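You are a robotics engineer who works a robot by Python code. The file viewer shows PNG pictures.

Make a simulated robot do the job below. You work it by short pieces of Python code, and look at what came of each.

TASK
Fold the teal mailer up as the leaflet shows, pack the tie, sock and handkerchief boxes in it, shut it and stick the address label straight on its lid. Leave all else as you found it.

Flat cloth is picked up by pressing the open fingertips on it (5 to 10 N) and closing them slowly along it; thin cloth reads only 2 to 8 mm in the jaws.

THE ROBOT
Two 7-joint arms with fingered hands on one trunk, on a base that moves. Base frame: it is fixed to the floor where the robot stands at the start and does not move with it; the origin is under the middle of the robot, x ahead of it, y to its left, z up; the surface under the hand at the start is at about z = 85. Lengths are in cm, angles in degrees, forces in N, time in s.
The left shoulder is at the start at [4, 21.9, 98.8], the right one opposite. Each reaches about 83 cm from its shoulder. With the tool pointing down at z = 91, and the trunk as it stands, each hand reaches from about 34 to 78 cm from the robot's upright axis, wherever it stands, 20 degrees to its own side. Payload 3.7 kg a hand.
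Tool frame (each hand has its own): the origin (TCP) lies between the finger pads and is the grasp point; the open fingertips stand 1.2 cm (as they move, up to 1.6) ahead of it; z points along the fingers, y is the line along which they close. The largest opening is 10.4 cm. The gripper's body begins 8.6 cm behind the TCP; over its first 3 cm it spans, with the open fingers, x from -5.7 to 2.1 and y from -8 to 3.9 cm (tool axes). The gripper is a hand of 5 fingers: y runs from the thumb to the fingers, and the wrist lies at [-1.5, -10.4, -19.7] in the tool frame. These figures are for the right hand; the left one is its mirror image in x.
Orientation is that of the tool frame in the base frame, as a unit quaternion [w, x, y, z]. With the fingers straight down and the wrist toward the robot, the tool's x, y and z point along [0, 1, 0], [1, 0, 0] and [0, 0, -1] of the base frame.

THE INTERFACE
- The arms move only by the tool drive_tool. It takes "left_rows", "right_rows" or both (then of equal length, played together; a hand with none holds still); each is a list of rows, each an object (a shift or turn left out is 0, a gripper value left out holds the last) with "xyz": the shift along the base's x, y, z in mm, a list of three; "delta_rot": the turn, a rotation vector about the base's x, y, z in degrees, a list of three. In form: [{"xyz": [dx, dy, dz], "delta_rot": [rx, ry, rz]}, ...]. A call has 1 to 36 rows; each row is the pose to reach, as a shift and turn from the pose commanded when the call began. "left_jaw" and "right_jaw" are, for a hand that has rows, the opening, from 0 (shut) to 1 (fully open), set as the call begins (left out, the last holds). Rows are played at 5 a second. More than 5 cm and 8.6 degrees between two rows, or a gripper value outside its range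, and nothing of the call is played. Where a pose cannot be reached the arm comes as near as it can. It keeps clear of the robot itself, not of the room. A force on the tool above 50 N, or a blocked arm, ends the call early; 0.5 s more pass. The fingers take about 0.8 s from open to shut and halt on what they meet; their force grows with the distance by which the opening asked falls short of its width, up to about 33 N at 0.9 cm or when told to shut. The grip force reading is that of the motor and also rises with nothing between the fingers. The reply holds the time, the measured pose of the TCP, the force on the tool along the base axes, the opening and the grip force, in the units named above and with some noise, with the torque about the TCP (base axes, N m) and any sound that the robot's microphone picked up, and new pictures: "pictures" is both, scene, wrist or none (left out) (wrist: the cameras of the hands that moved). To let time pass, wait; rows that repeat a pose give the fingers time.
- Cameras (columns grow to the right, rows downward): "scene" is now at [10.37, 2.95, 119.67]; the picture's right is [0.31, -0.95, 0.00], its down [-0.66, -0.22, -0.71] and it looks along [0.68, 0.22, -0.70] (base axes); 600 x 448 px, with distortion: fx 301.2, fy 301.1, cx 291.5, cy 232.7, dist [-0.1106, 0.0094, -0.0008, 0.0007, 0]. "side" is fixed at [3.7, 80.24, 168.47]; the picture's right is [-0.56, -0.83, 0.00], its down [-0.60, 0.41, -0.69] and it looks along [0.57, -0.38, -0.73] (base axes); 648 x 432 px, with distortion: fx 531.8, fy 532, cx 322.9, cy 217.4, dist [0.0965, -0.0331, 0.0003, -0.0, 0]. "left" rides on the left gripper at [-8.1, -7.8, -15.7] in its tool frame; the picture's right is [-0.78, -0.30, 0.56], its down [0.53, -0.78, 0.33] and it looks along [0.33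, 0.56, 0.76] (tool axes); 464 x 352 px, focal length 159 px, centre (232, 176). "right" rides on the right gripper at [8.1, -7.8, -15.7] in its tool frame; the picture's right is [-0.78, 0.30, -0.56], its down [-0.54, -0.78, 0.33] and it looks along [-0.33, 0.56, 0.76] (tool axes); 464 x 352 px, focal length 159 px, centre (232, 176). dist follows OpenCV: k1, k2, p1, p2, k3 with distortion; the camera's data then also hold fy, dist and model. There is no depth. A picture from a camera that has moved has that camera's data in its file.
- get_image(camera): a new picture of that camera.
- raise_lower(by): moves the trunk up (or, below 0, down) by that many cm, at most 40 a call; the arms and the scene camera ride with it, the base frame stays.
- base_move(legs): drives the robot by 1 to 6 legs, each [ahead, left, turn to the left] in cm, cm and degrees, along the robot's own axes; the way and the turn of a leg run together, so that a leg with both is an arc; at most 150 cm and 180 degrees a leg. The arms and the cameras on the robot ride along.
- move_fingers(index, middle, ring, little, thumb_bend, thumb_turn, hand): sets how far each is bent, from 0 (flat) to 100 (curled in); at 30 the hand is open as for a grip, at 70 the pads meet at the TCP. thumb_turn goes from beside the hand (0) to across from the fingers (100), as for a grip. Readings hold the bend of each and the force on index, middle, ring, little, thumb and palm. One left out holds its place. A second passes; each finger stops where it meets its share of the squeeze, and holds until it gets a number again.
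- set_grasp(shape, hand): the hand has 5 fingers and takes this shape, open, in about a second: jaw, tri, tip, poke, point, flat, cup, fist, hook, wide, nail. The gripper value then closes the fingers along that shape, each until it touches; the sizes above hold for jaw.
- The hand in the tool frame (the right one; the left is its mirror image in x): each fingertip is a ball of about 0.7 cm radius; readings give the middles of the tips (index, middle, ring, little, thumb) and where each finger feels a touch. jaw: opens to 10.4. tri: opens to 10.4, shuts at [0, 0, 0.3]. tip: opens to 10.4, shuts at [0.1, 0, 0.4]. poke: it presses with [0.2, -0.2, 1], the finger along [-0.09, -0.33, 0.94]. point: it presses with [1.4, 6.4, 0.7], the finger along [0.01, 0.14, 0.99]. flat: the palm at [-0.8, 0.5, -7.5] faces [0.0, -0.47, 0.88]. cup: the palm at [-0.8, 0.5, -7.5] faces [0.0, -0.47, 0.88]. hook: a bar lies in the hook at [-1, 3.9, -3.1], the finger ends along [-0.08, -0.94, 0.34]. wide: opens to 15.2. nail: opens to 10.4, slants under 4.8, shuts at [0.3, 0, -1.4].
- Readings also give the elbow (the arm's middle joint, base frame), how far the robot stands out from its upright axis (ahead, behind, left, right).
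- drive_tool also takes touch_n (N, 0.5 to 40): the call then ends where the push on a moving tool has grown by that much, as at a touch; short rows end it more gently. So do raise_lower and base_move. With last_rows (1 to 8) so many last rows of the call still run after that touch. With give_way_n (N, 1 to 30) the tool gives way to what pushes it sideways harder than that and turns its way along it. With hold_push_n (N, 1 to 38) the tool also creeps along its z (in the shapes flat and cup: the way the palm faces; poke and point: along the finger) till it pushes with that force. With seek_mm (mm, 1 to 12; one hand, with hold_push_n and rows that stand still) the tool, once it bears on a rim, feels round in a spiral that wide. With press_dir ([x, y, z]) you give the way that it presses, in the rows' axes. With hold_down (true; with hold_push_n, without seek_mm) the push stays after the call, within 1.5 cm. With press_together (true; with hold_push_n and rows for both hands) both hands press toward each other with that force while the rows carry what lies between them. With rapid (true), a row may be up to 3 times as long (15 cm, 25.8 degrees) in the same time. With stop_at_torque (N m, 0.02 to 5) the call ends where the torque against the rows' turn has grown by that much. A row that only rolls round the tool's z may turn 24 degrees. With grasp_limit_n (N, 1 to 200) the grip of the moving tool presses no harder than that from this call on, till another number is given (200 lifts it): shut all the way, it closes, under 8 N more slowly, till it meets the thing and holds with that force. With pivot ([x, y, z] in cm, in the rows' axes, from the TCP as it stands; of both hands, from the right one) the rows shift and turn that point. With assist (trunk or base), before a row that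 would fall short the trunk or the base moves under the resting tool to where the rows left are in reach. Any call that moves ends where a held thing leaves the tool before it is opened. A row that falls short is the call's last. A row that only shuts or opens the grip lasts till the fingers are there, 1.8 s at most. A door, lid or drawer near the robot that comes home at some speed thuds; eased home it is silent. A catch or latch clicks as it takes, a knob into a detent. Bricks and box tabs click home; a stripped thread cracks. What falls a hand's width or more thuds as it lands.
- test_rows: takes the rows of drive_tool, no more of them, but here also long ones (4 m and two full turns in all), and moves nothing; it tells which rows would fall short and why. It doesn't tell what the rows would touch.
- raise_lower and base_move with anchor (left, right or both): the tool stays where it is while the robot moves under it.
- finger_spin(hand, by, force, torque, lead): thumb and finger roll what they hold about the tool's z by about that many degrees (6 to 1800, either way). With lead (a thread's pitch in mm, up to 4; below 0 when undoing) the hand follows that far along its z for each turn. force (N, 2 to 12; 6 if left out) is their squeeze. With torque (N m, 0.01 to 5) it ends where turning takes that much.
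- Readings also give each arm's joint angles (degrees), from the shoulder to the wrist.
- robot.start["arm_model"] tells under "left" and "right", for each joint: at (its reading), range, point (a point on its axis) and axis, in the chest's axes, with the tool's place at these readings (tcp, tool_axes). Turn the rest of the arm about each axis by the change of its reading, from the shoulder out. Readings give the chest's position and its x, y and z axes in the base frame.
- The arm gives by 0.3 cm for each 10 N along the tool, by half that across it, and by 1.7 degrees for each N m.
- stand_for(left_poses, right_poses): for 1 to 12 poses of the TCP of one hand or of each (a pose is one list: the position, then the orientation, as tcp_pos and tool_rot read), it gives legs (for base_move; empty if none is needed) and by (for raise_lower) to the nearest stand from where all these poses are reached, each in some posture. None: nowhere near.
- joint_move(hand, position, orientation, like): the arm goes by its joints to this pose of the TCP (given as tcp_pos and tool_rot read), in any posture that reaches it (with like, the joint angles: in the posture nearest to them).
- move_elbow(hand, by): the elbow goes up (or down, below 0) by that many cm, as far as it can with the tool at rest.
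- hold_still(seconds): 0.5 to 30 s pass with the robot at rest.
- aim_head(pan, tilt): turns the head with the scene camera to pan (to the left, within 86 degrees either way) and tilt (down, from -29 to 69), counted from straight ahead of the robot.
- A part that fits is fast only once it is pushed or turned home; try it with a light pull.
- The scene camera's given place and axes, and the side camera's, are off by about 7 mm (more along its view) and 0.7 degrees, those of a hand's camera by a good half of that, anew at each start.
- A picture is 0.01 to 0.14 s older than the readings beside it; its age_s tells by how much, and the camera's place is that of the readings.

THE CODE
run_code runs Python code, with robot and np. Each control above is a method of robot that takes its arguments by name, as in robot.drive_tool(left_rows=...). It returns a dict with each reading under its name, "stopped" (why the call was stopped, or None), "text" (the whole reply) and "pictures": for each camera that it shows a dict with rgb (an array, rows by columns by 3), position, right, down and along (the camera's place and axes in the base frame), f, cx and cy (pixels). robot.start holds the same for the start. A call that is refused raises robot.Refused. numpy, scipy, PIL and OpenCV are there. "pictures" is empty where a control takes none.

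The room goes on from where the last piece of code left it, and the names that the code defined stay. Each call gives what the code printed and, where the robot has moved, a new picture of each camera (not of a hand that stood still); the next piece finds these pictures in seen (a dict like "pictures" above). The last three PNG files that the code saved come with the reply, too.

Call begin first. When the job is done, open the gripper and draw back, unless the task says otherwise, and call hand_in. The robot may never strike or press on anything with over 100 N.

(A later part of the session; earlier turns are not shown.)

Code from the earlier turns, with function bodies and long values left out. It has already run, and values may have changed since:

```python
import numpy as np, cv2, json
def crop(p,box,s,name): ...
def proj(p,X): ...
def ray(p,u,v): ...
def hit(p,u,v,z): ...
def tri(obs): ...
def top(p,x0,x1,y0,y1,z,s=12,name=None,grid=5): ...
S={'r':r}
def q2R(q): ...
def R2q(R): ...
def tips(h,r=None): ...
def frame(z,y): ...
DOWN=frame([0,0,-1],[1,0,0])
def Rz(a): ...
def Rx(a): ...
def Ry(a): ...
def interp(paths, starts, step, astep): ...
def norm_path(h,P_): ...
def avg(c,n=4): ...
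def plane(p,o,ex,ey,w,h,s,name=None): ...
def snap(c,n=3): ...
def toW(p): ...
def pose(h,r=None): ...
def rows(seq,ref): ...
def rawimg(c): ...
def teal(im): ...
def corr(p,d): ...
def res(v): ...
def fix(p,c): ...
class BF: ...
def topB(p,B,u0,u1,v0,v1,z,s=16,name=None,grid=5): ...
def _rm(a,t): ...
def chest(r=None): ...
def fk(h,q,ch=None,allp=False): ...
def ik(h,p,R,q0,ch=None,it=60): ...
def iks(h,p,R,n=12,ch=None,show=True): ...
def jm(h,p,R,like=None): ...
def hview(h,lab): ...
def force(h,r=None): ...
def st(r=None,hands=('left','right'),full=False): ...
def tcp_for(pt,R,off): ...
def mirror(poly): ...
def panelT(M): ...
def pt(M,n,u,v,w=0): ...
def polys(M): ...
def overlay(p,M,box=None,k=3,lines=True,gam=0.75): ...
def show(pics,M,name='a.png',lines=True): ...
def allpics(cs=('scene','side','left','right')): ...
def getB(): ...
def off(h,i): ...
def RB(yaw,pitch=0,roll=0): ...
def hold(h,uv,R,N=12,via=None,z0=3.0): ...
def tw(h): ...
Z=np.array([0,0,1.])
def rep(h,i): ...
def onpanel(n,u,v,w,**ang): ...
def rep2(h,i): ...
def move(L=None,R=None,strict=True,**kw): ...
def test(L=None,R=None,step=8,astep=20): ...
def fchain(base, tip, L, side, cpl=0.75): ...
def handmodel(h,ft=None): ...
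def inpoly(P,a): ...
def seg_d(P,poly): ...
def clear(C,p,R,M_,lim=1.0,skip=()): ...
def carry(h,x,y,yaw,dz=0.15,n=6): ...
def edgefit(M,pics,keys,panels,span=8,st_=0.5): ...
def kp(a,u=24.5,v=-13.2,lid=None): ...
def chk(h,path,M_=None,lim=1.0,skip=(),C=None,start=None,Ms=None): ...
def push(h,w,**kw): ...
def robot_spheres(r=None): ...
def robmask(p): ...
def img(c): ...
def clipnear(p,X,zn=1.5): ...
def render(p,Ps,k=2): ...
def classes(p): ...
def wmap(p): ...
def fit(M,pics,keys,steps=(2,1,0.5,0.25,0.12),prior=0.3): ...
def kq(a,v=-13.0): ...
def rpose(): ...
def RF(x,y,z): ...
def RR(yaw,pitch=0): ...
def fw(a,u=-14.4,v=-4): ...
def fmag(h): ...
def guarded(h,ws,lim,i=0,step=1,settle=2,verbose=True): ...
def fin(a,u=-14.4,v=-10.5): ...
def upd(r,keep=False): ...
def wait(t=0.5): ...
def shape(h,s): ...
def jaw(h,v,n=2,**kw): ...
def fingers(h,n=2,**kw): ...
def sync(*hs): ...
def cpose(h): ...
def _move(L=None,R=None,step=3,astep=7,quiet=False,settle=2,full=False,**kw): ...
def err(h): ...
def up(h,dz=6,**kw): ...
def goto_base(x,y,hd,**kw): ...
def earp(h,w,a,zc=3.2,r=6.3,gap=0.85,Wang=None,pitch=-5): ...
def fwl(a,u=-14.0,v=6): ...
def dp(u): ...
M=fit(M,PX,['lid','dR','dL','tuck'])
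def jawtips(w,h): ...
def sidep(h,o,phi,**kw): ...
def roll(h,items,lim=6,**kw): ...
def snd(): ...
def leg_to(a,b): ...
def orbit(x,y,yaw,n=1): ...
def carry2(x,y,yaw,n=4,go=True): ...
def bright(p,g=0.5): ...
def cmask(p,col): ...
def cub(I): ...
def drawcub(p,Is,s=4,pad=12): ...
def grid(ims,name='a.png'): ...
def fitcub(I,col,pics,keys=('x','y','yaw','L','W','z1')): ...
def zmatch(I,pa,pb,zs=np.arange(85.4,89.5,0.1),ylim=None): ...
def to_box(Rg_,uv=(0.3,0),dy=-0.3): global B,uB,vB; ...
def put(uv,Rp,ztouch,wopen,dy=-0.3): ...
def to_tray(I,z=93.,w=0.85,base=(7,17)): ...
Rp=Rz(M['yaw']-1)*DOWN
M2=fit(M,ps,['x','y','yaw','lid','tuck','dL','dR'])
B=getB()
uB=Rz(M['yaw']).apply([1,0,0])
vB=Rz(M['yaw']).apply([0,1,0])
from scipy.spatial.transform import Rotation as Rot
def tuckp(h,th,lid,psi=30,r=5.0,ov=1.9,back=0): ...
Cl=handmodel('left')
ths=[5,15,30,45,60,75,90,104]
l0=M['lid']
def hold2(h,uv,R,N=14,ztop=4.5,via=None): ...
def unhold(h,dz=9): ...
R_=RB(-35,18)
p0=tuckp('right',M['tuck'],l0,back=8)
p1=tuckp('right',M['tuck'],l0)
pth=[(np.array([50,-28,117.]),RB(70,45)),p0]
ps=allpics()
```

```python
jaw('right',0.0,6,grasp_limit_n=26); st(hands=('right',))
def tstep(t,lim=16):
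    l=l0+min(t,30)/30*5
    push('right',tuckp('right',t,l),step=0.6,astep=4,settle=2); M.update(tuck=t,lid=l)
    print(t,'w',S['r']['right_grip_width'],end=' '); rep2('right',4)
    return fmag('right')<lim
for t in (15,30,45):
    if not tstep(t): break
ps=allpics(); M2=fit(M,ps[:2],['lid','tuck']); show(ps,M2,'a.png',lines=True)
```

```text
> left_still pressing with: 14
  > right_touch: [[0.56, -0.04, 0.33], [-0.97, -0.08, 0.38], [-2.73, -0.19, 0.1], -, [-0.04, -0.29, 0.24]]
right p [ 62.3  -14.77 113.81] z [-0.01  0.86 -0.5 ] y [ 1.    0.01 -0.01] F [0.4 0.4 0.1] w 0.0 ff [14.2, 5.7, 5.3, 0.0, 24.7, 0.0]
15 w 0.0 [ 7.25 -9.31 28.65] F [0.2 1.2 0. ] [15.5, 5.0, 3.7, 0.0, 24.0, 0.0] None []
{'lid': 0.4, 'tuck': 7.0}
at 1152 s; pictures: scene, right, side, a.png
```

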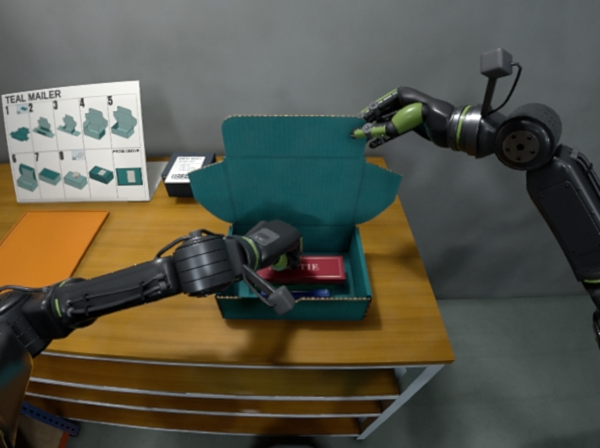

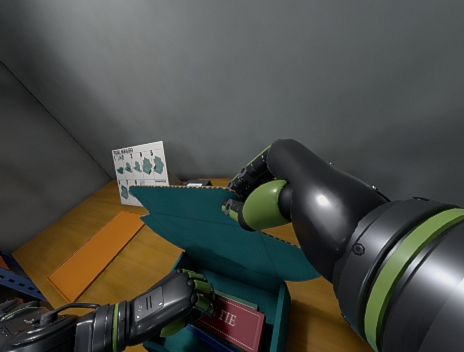

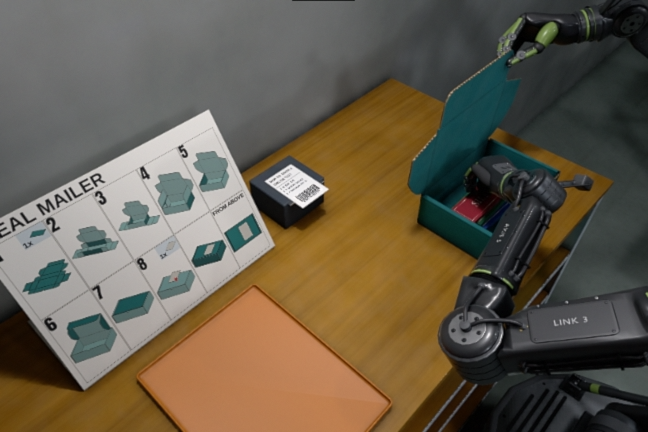

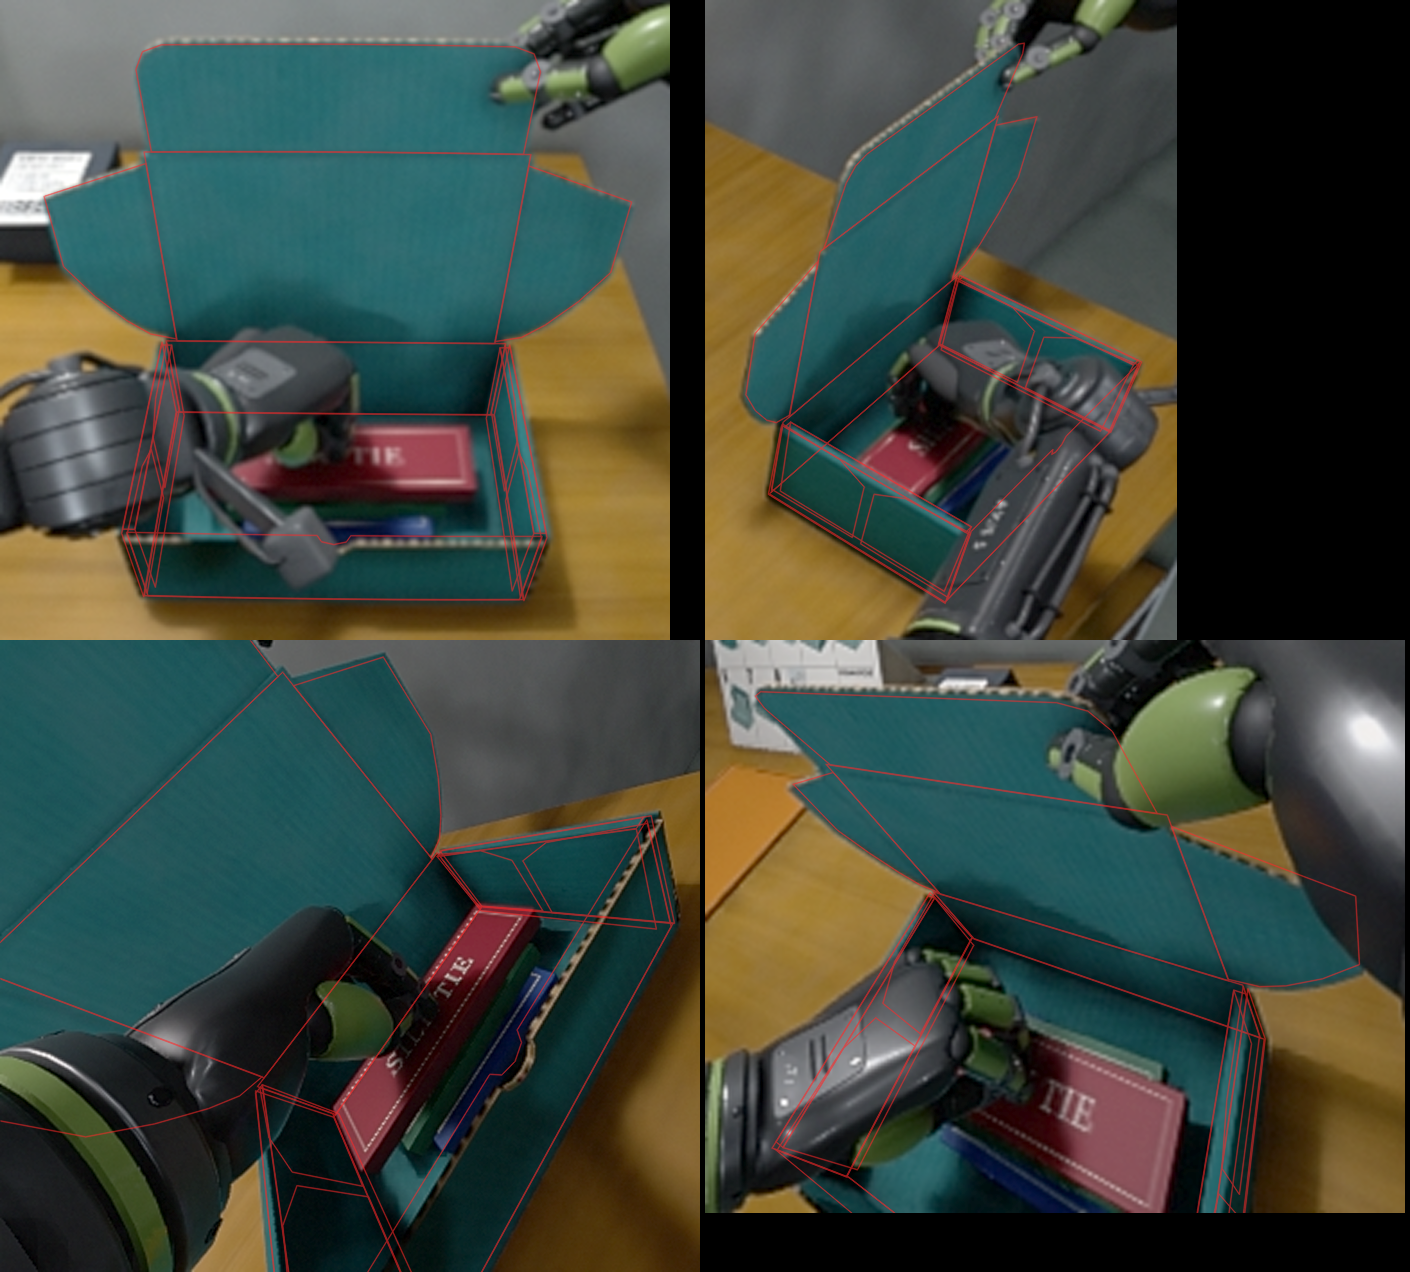

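```python
def wf(h): return float(np.linalg.norm(force(h)))
def tstep(t,lim=16):
    l=l0+min(t,30)/30*5
    push('right',tuckp('right',t,l),step=0.6,astep=4,settle=2); M.update(tuck=t,lid=l)
    print(t,'w',S['r']['right_grip_width'],end=' '); rep2('right',4)
    return wf('right')<lim
for t in (30,45):
    if not tstep(t): break
ps=allpics(); M2=fit(M,ps[:2]+ps[3:],['lid','tuck']); show(ps,M2,'a.png',lines=True)
```

```text
30 w 0.0 [ 5.13 -9.14 28.32] F [-0.   1.7  4.4] [16.8, 4.6, 2.2, 0.0, 22.8, 0.0] None []
45 w 0.0 [ 3.78 -9.24 27.83] F [-1.9  0.7  9.6] [20.5, 4.3, 1.0, 0.0, 24.0, 0.0] None []
{'lid': 8.9, 'tuck': 12.5}
at 1155 s; pictures: scene, right, side, a.png
```

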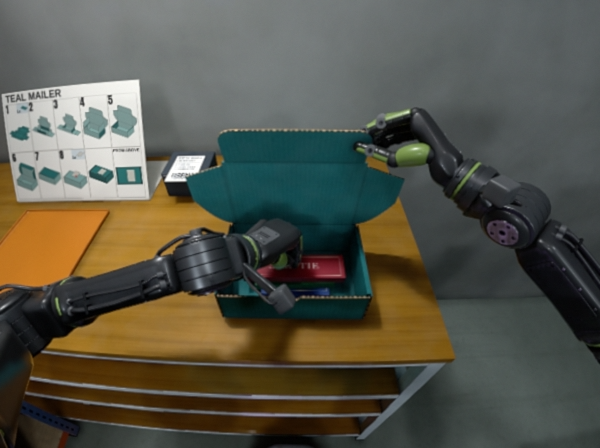

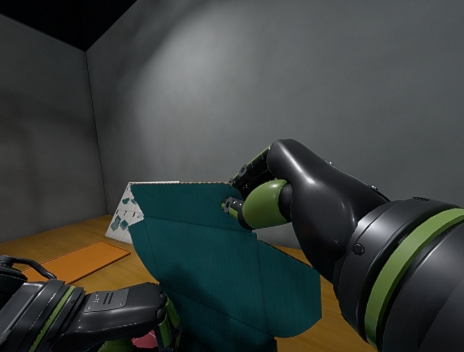

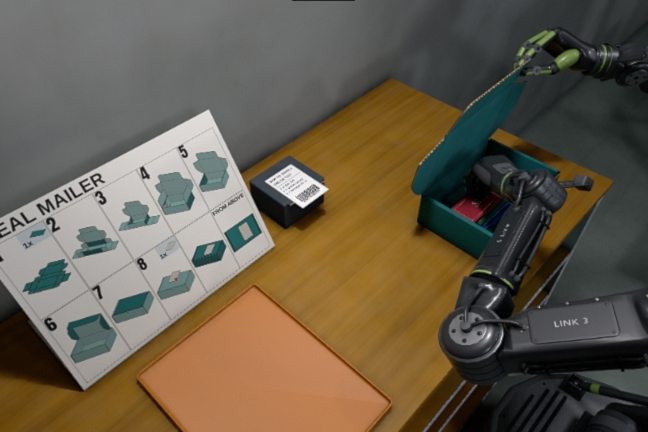

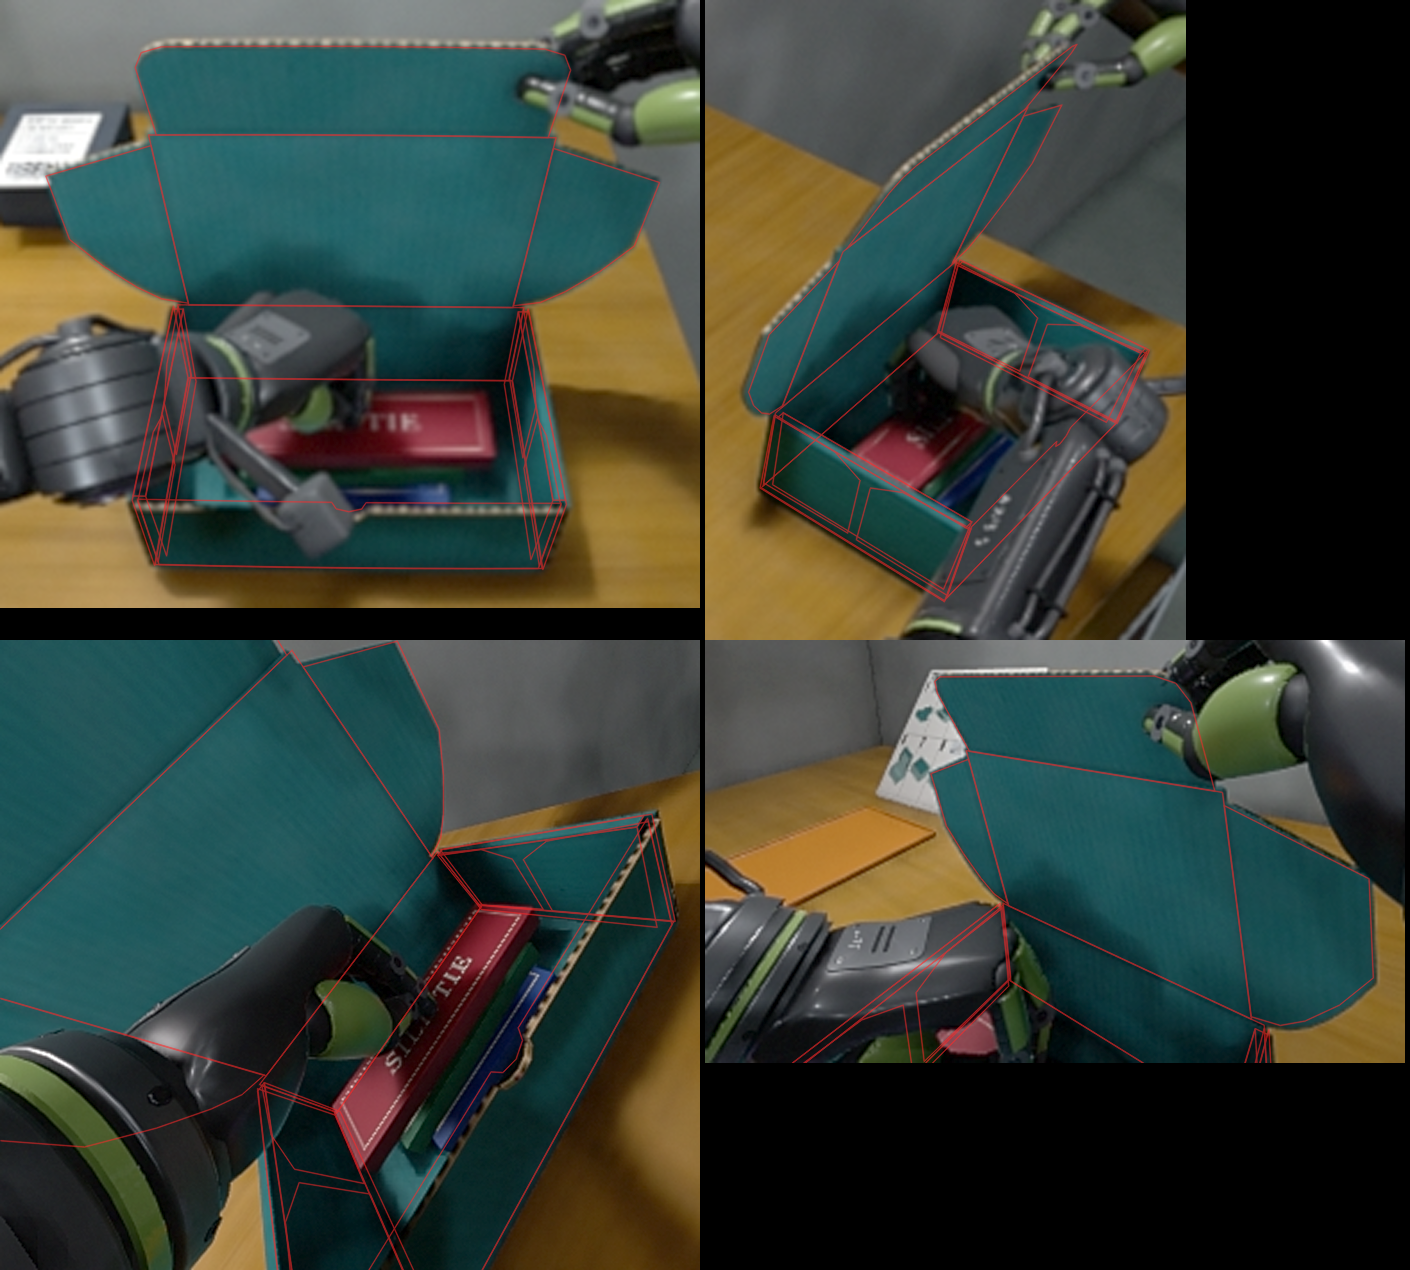

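```python
def tstep2(t,tr,l=None,lim=17):
    l=l0+5 if l is None else l
    p,_=tuckp('right',t,l); _,R=tuckp('right',tr,l)
    push('right',(p,R),step=0.4,astep=4,settle=3)
    print(t,'w',S['r']['right_grip_width'],end=' '); rep2('right',4)
    return wf('right')<lim
for t,tr in ((52,45),(58,45)):
    if not tstep2(t,tr): break
ps=allpics(); M2=fit({**M,'tuck':30,'lid':6},ps[:2]+ps[3:],['lid','tuck']); show(ps,M2,'a.png',lines=True)
```

```text
52 w 0.0 [ 3.19 -9.31 27.7 ] F [-2.9  0.2 14.7] [20.6, 5.3, 1.3, 0.1, 23.8, 0.0] None []
58 w 0.0 [ 2.87 -9.21 27.69] F [-2.5  1.6 15.9] [17.6, 6.7, 1.9, 0.0, 22.5, 0.1] None []
{'lid': 11.0, 'tuck': 15.1}
at 1158 s; pictures: scene, right, side, a.png
```

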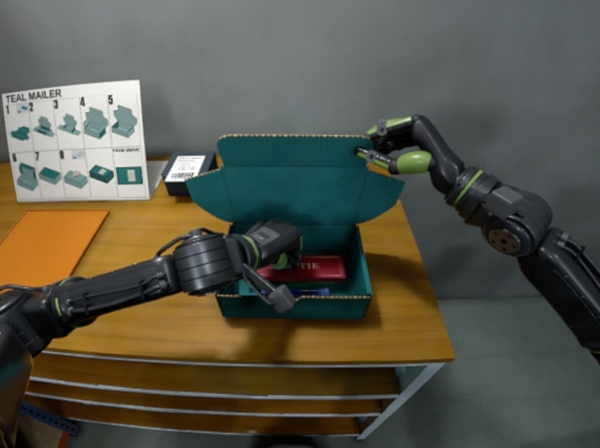

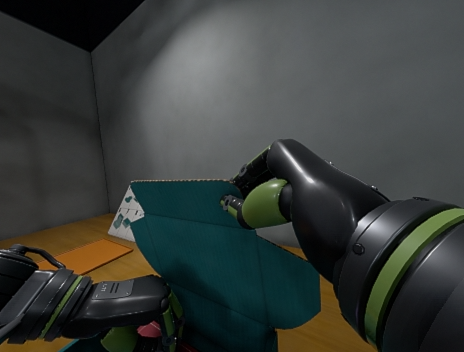

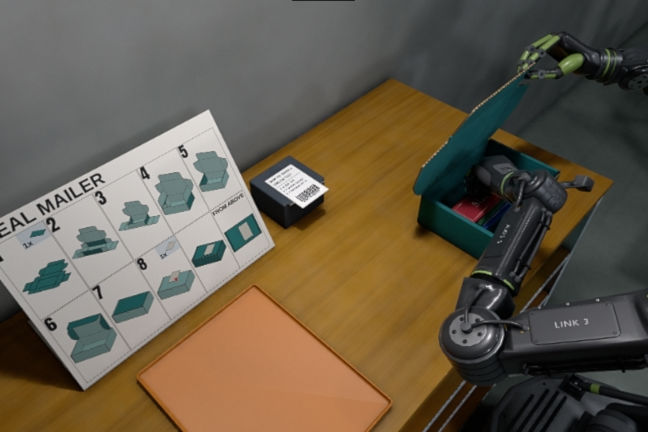

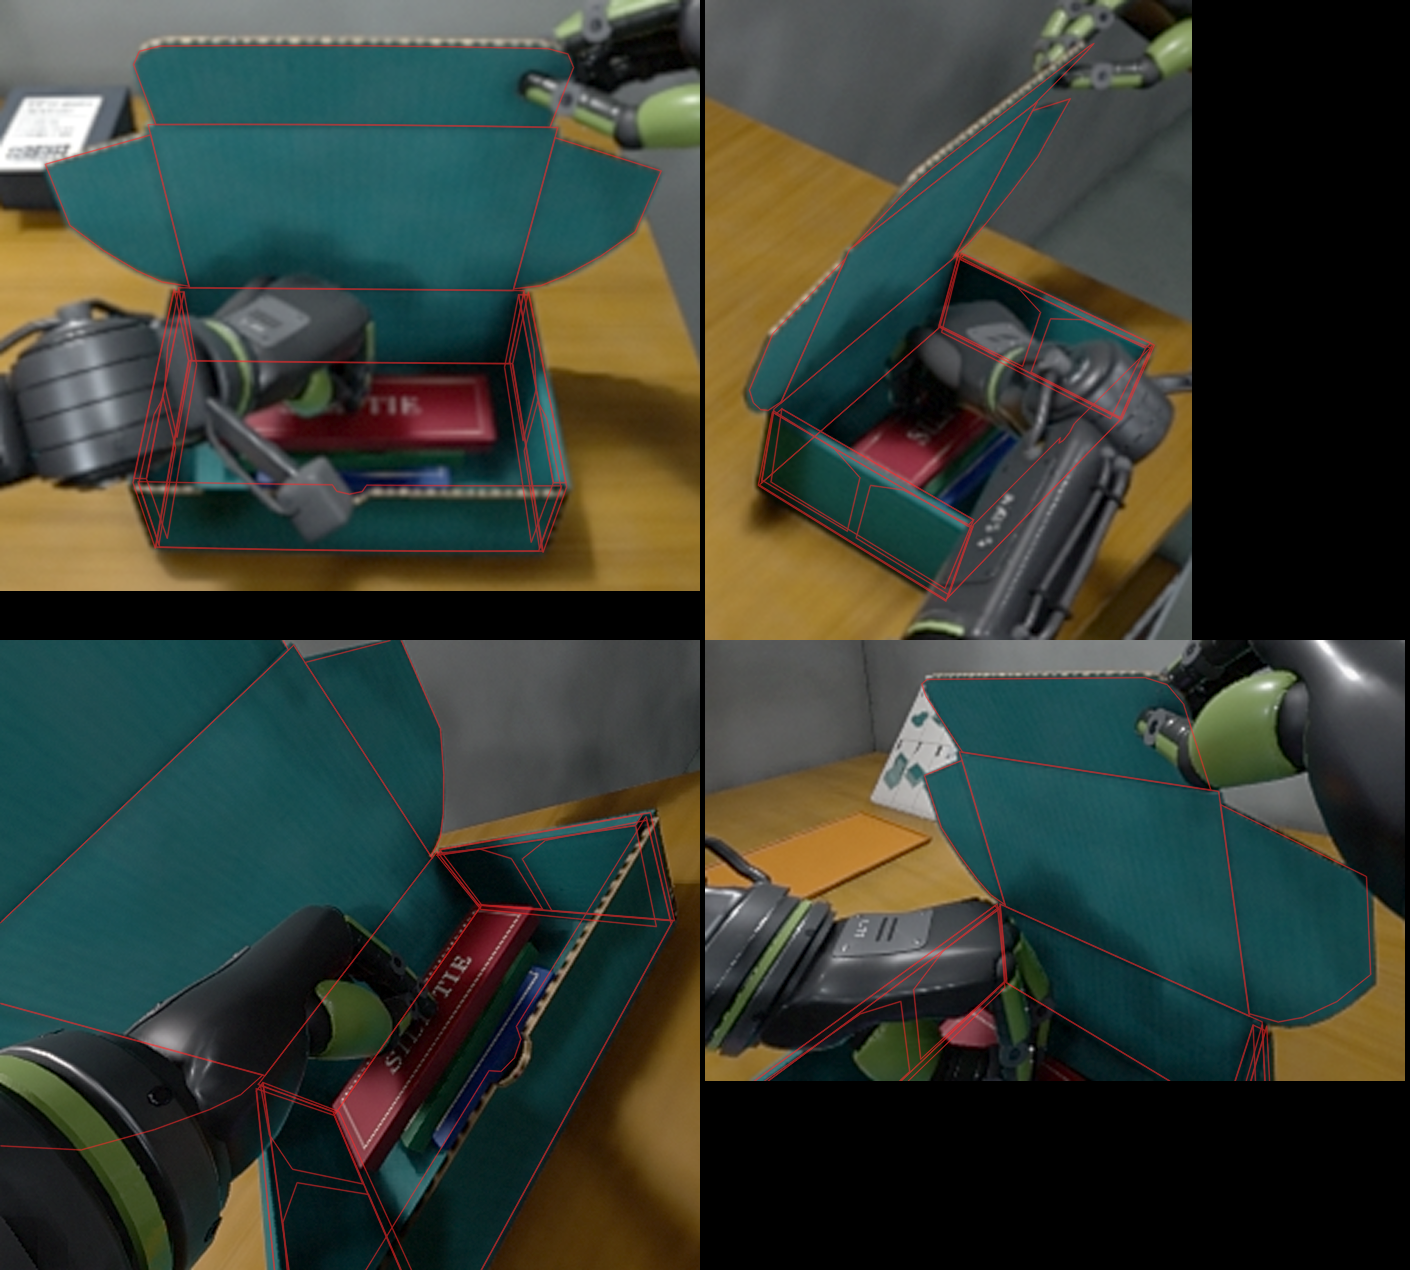

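```python
M.update(M2); T=panelT(M)['tuck']
print(S['r']['right_touch'],S['r']['right_torque'],S['r']['right_bend'])
print(S['r']['right_fingertips'])
for t in tips('right'): print(((t-T[1])@T[0]-[31.8,0,0]).round(2))
p,R=pose('right'); pc,Rc=cpose('right'); print(p-pc,np.degrees((R*Rc.inv()).as_rotvec()))
print(clear(handmodel('left'),*pose('left'),M,4,skip=('base',)))
```

```text
[[0.78, 0.45, 0.41], [-0.9, -0.13, 0.32], [-2.6, -0.58, -0.17], None, [0.43, 0.15, 0.12]] [-0.02, -0.08, 0.03] [65.0, 71.0, 72.0, 72.0, 70.0, 100.0]
[[0.61, 0.91, 0.63], [-1.08, 0.4, 0.38], [-2.76, -0.03, -0.14], [-4.25, 0.24, -1.2], [0.52, -0.31, 0.13]]
[ 5.18 -8.74 -0.54]
[ 3.74 -9.79 -0.54]
[  2.46 -11.07  -0.56]
[  1.83 -12.73  -1.08]
[ 4.9  -9.21  0.66]
[-0.55 -0.03  1.12] [ 0.45 -0.99  0.2 ]
['thumb/F 3.6', 'little/lid 4.0', 'palm/lid 3.8']
at 1158 s; pictures: none, as the robot has not moved
```

```python
tstep2(35,35)
r=upd(robot.move_fingers(hand='right',middle=45,ring=45,little=45),True); st(hands=('right',),full=True)
ps=allpics(); M2=fit(M,ps[:2]+ps[3:],['lid','tuck']); T=panelT(M2)['tuck']
for t in tips('right'): print(((t-T[1])@T[0]-[31.8,0,0]).round(2))
```

```text
35 w 0.0 [ 4.6  -9.23 28.33] F [ 0.8 -0.8  1.9] [18.4, 6.8, 1.8, 0.1, 26.1, 0.0] None []
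  > left_still pressing with: 14
  > right_touch: [[0.74, 0.64, 0.53], -, -, -, [0.23, 0.15, 0.19]]
right p [ 57.55 -14.82 113.16] z [ 0.28  0.87 -0.41] y [0.82 0.   0.57] F [-0.3  0.1  2.8] w 0.0 ff [21.3, 0.0, 0.0, 0.0, 21.0, 0.1]
   j [44.2, 51.5, -31.8, 119.1, 61.9, -28.1, 55.7] elb [ 26. -51. 101.] bend [65.0, 51.0, 50.0, 46.0, 73.0, 100.0] tips [[58.2, -14.0, 113.9], [60.9, -14.9, 113.8], [61.8, -16.0, 112.6], [62.7, -18.1, 112.5], [57.1, -14.5, 113.3]]
{'lid': 6.0, 'tuck': 11.6}
[ 5.27 -8.72 -0.33]
[ 4.43 -9.69 -2.88]
[  3.05 -10.74  -3.4 ]
[  2.67 -12.88  -4.28]
[ 5.   -9.26  0.83]
at 1161 s; pictures: scene, right, side
```

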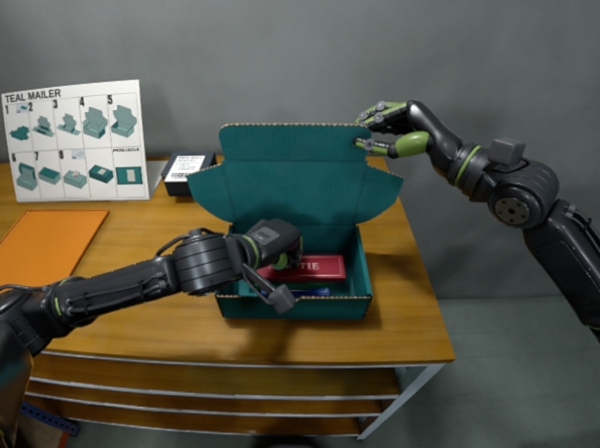

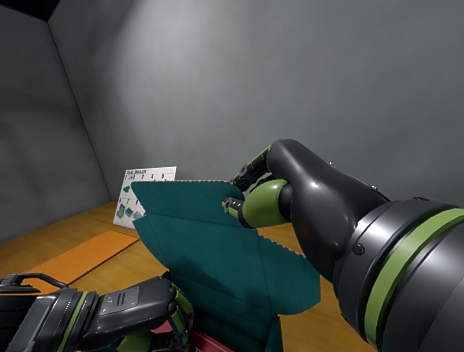

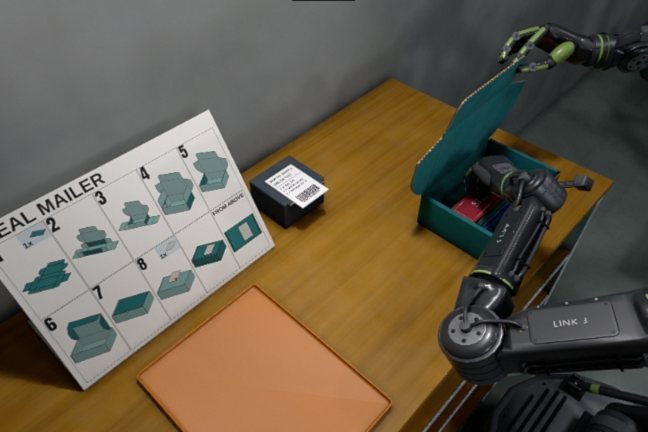

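```python
M.update(M2)
for t,tr in ((45,42),(52,48),(58,54)):
    if not tstep2(t,tr,lim=15): break
ps=allpics(); M2=fit({**M,'tuck':30,'lid':6},ps[:2]+ps[3:],['lid','tuck']); show(ps,M2,'a.png',lines=True); T=panelT(M2)['tuck']
for t in tips('right')[[0,4]]: print(((t-T[1])@T[0]-[31.8,0,0]).round(2))
```

```text
45 w 0.0 [ 3.9  -9.31 28.05] F [-1.5  0.3  7.2] [22.1, 0.0, 0.1, 0.1, 20.8, 0.0] None []
52 w 0.0 [ 3.34 -9.32 27.76] F [-2.4  2.2  9.6] [22.3, 0.1, 0.1, 0.1, 20.1, 0.0] None []
58 w 0.0 [ 3.22 -9.28 27.35] F [-2.5  1.4 11. ] [22.5, 0.1, 0.0, 0.0, 18.6, 0.0] None []
{'lid': 8.0, 'tuck': 27.5}
[ 5.05 -8.8  -0.59]
[ 4.83 -9.28  0.5 ]
at 1164 s; pictures: scene, right, side, a.png
```

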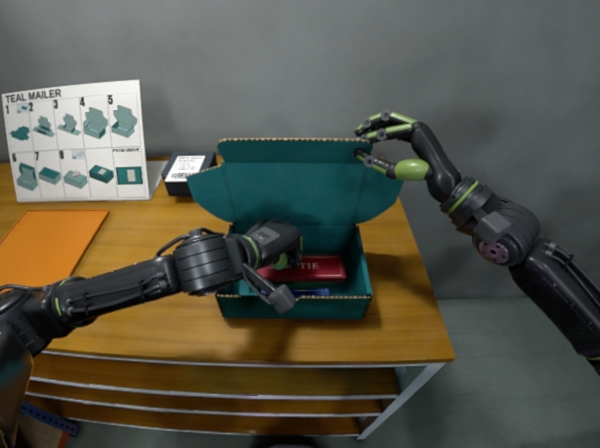

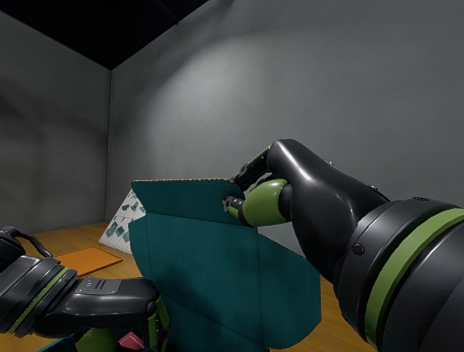

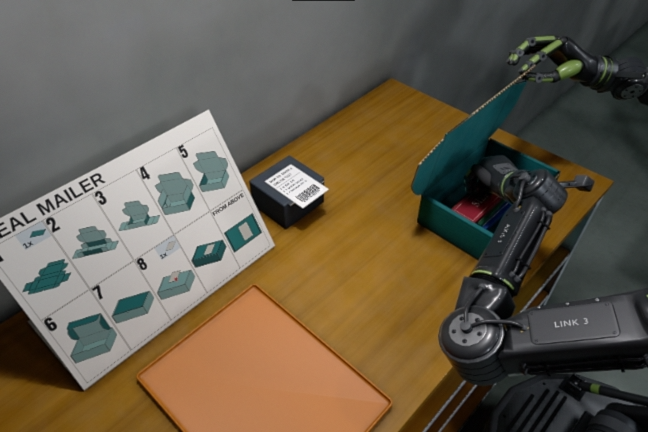

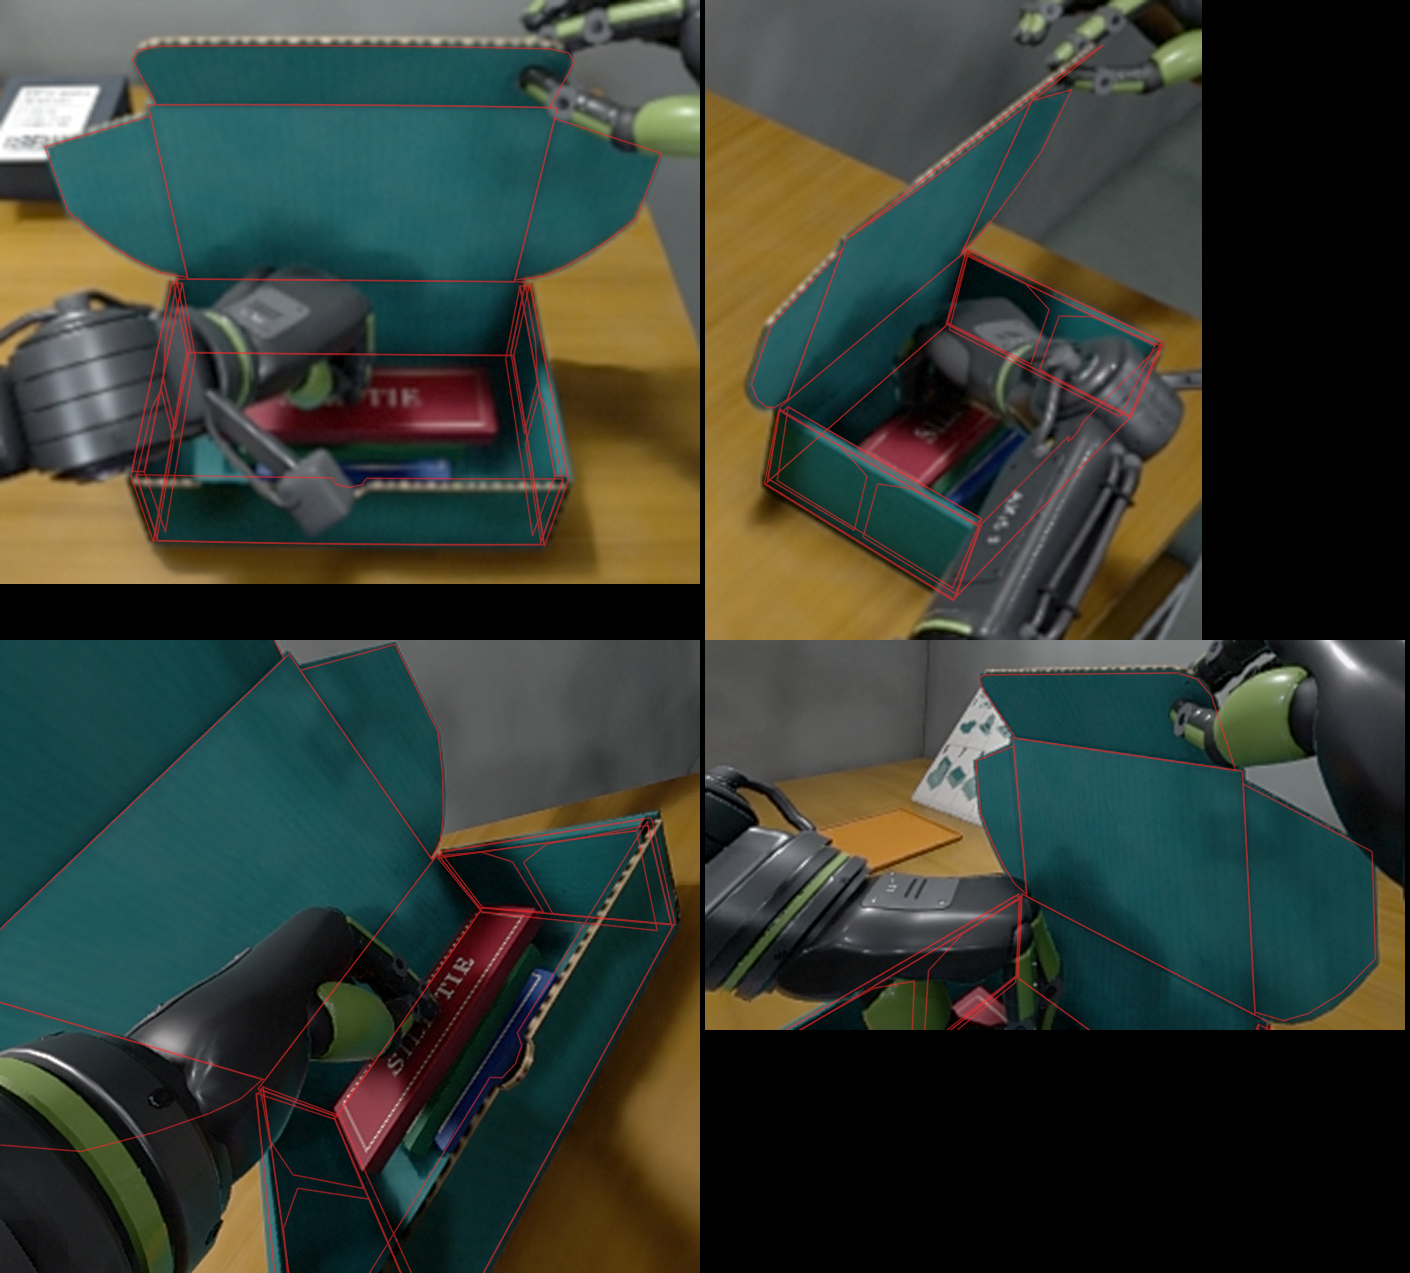

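```python
M.update(M2)
for t,tr in ((64,58),(70,64),(78,72),(88,84),(98,95)):
    if not tstep2(t,tr,lim=15): break
ps=allpics(); M2=fit({**M,'tuck':t-8,'lid':2},ps[:2]+ps[3:],['lid','tuck']); show(ps,M2,'a.png',lines=True); T=panelT(M2)['tuck']
for t_ in tips('right')[[0,4]]: print(((t_-T[1])@T[0]-[31.8,0,0]).round(2))
```

```text
64 w 0.0 [ 2.83 -9.37 26.94] F [-2.4  1.8 10.3] [21.8, 0.1, 0.1, 0.1, 16.9, 0.0] None []
70 w 0.0 [ 2.83 -9.42 26.15] F [-2.   1.4  8.1] [21.4, 0.1, 0.1, 0.1, 16.2, 0.0] None []
78 w 0.0 [ 2.69 -9.52 25.38] F [-1.3  0.9  6. ] [21.4, 0.1, 0.0, 0.0, 16.5, 0.0] None []
88 w 0.0 [ 2.74 -9.52 24.54] F [-1.6  1.2  4.9] [21.0, 0.1, 0.0, 0.0, 16.6, 0.1] None []
98 w 0.0 [ 2.82 -9.41 23.3 ] F [-0.6  0.9  4. ] [20.5, 0.1, 0.0, 0.0, 16.7, 0.0] None []
{'lid': 2, 'tuck': 88.5}
[ 5.37 -8.69 -0.67]
[ 5.18 -9.41  0.51]
at 1170 s; pictures: scene, right, side, a.png
```

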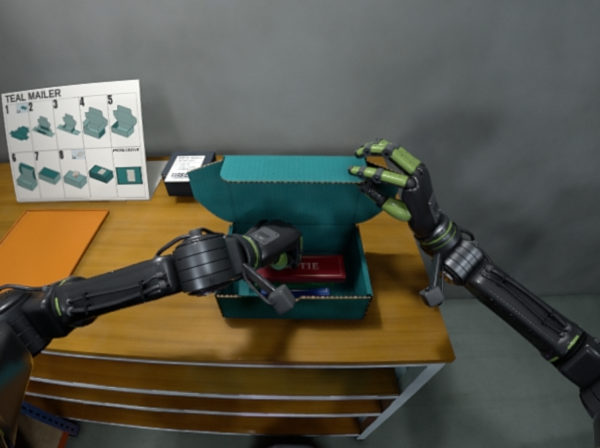

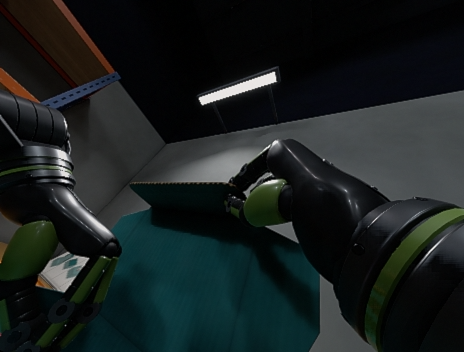

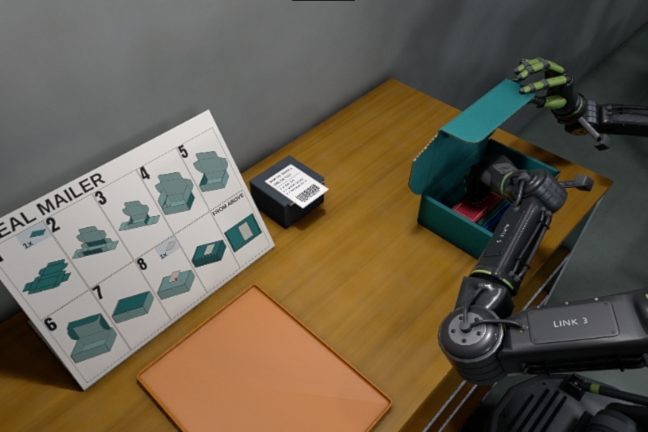

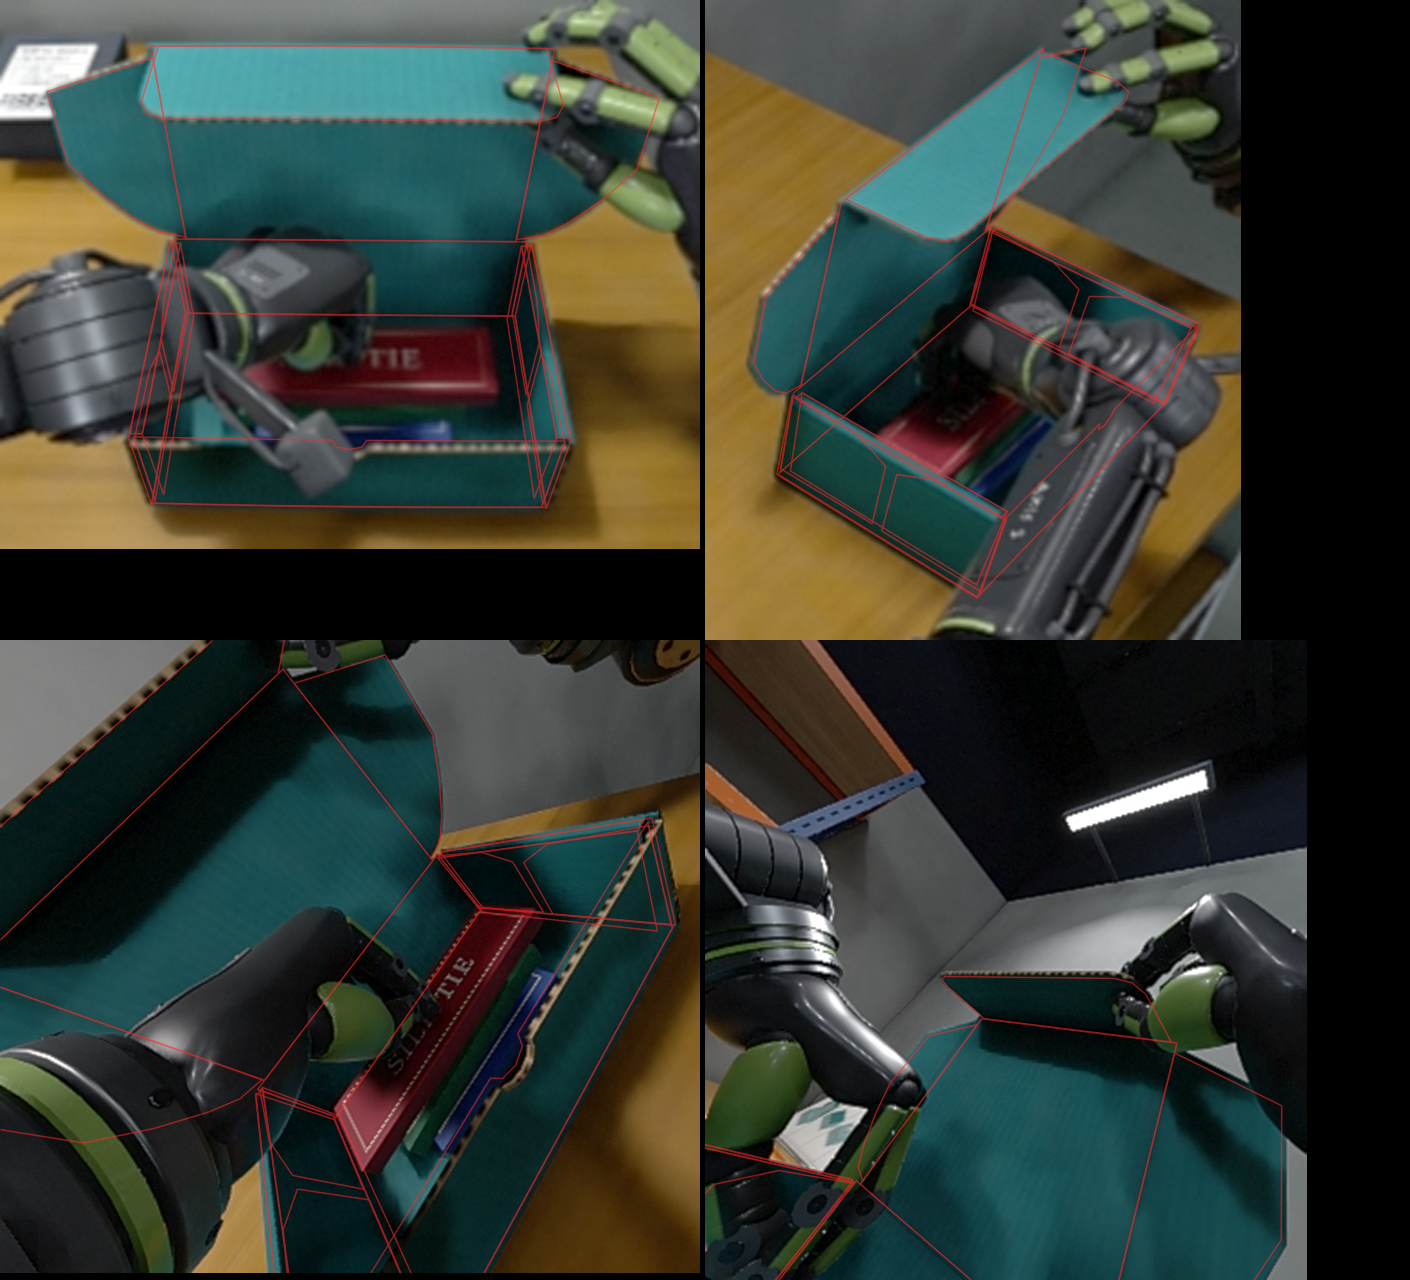

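```python
M.update(M2)
tstep2(106,101); tstep2(112,104)
ps=allpics(); M2=fit({**M,'tuck':103,'lid':1},ps[:2]+ps[3:],['lid','tuck'])
for t,tr in ((95,92),(82,80),(74,73)): tstep2(t,tr)
jaw('right',0.35,4,grasp_limit_n=200)
p,R=cpose('right'); move(R=(p-R.apply([0,0,7]),R),step=1.5,quiet=True)
ps=allpics(); M2=fit({**M,'tuck':72,'lid':0},ps[:2]+ps[3:],['lid','tuck','dL','dR']); show(ps,M2,'a.png',lines=True); M.update(M2)
```

```text
106 w 0.0 [ 3.09 -9.39 22.48] F [-1.   1.   3.8] [20.0, 0.0, 0.0, 0.0, 16.0, 0.1] None []
112 w 0.0 [ 3.37 -9.44 22.01] F [-1.   0.8  3.8] [19.8, 0.0, 0.1, 0.0, 16.1, 0.0] None []
{'lid': 0.5, 'tuck': 105.0}
95 w 0.0 [ 3.05 -9.49 23.19] F [0.2 2.8 0.4] [18.6, 0.0, 0.0, 0.0, 18.0, 0.1] None []
82 w 0.0 [ 3.18 -9.44 24.47] F [-0.   2.8  0.4] [18.3, 0.1, 0.1, 0.1, 18.8, 0.1] None []
74 w 0.0 [ 3.29 -9.45 24.99] F [0.4 3.2 0.4] [17.8, 0.0, 0.1, 0.1, 19.3, 0.0] None []
{'lid': -2.0, 'tuck': 69.5, 'dL': 1.6, 'dR': 3.1}
at 1180 s; pictures: scene, right, side, a.png
```

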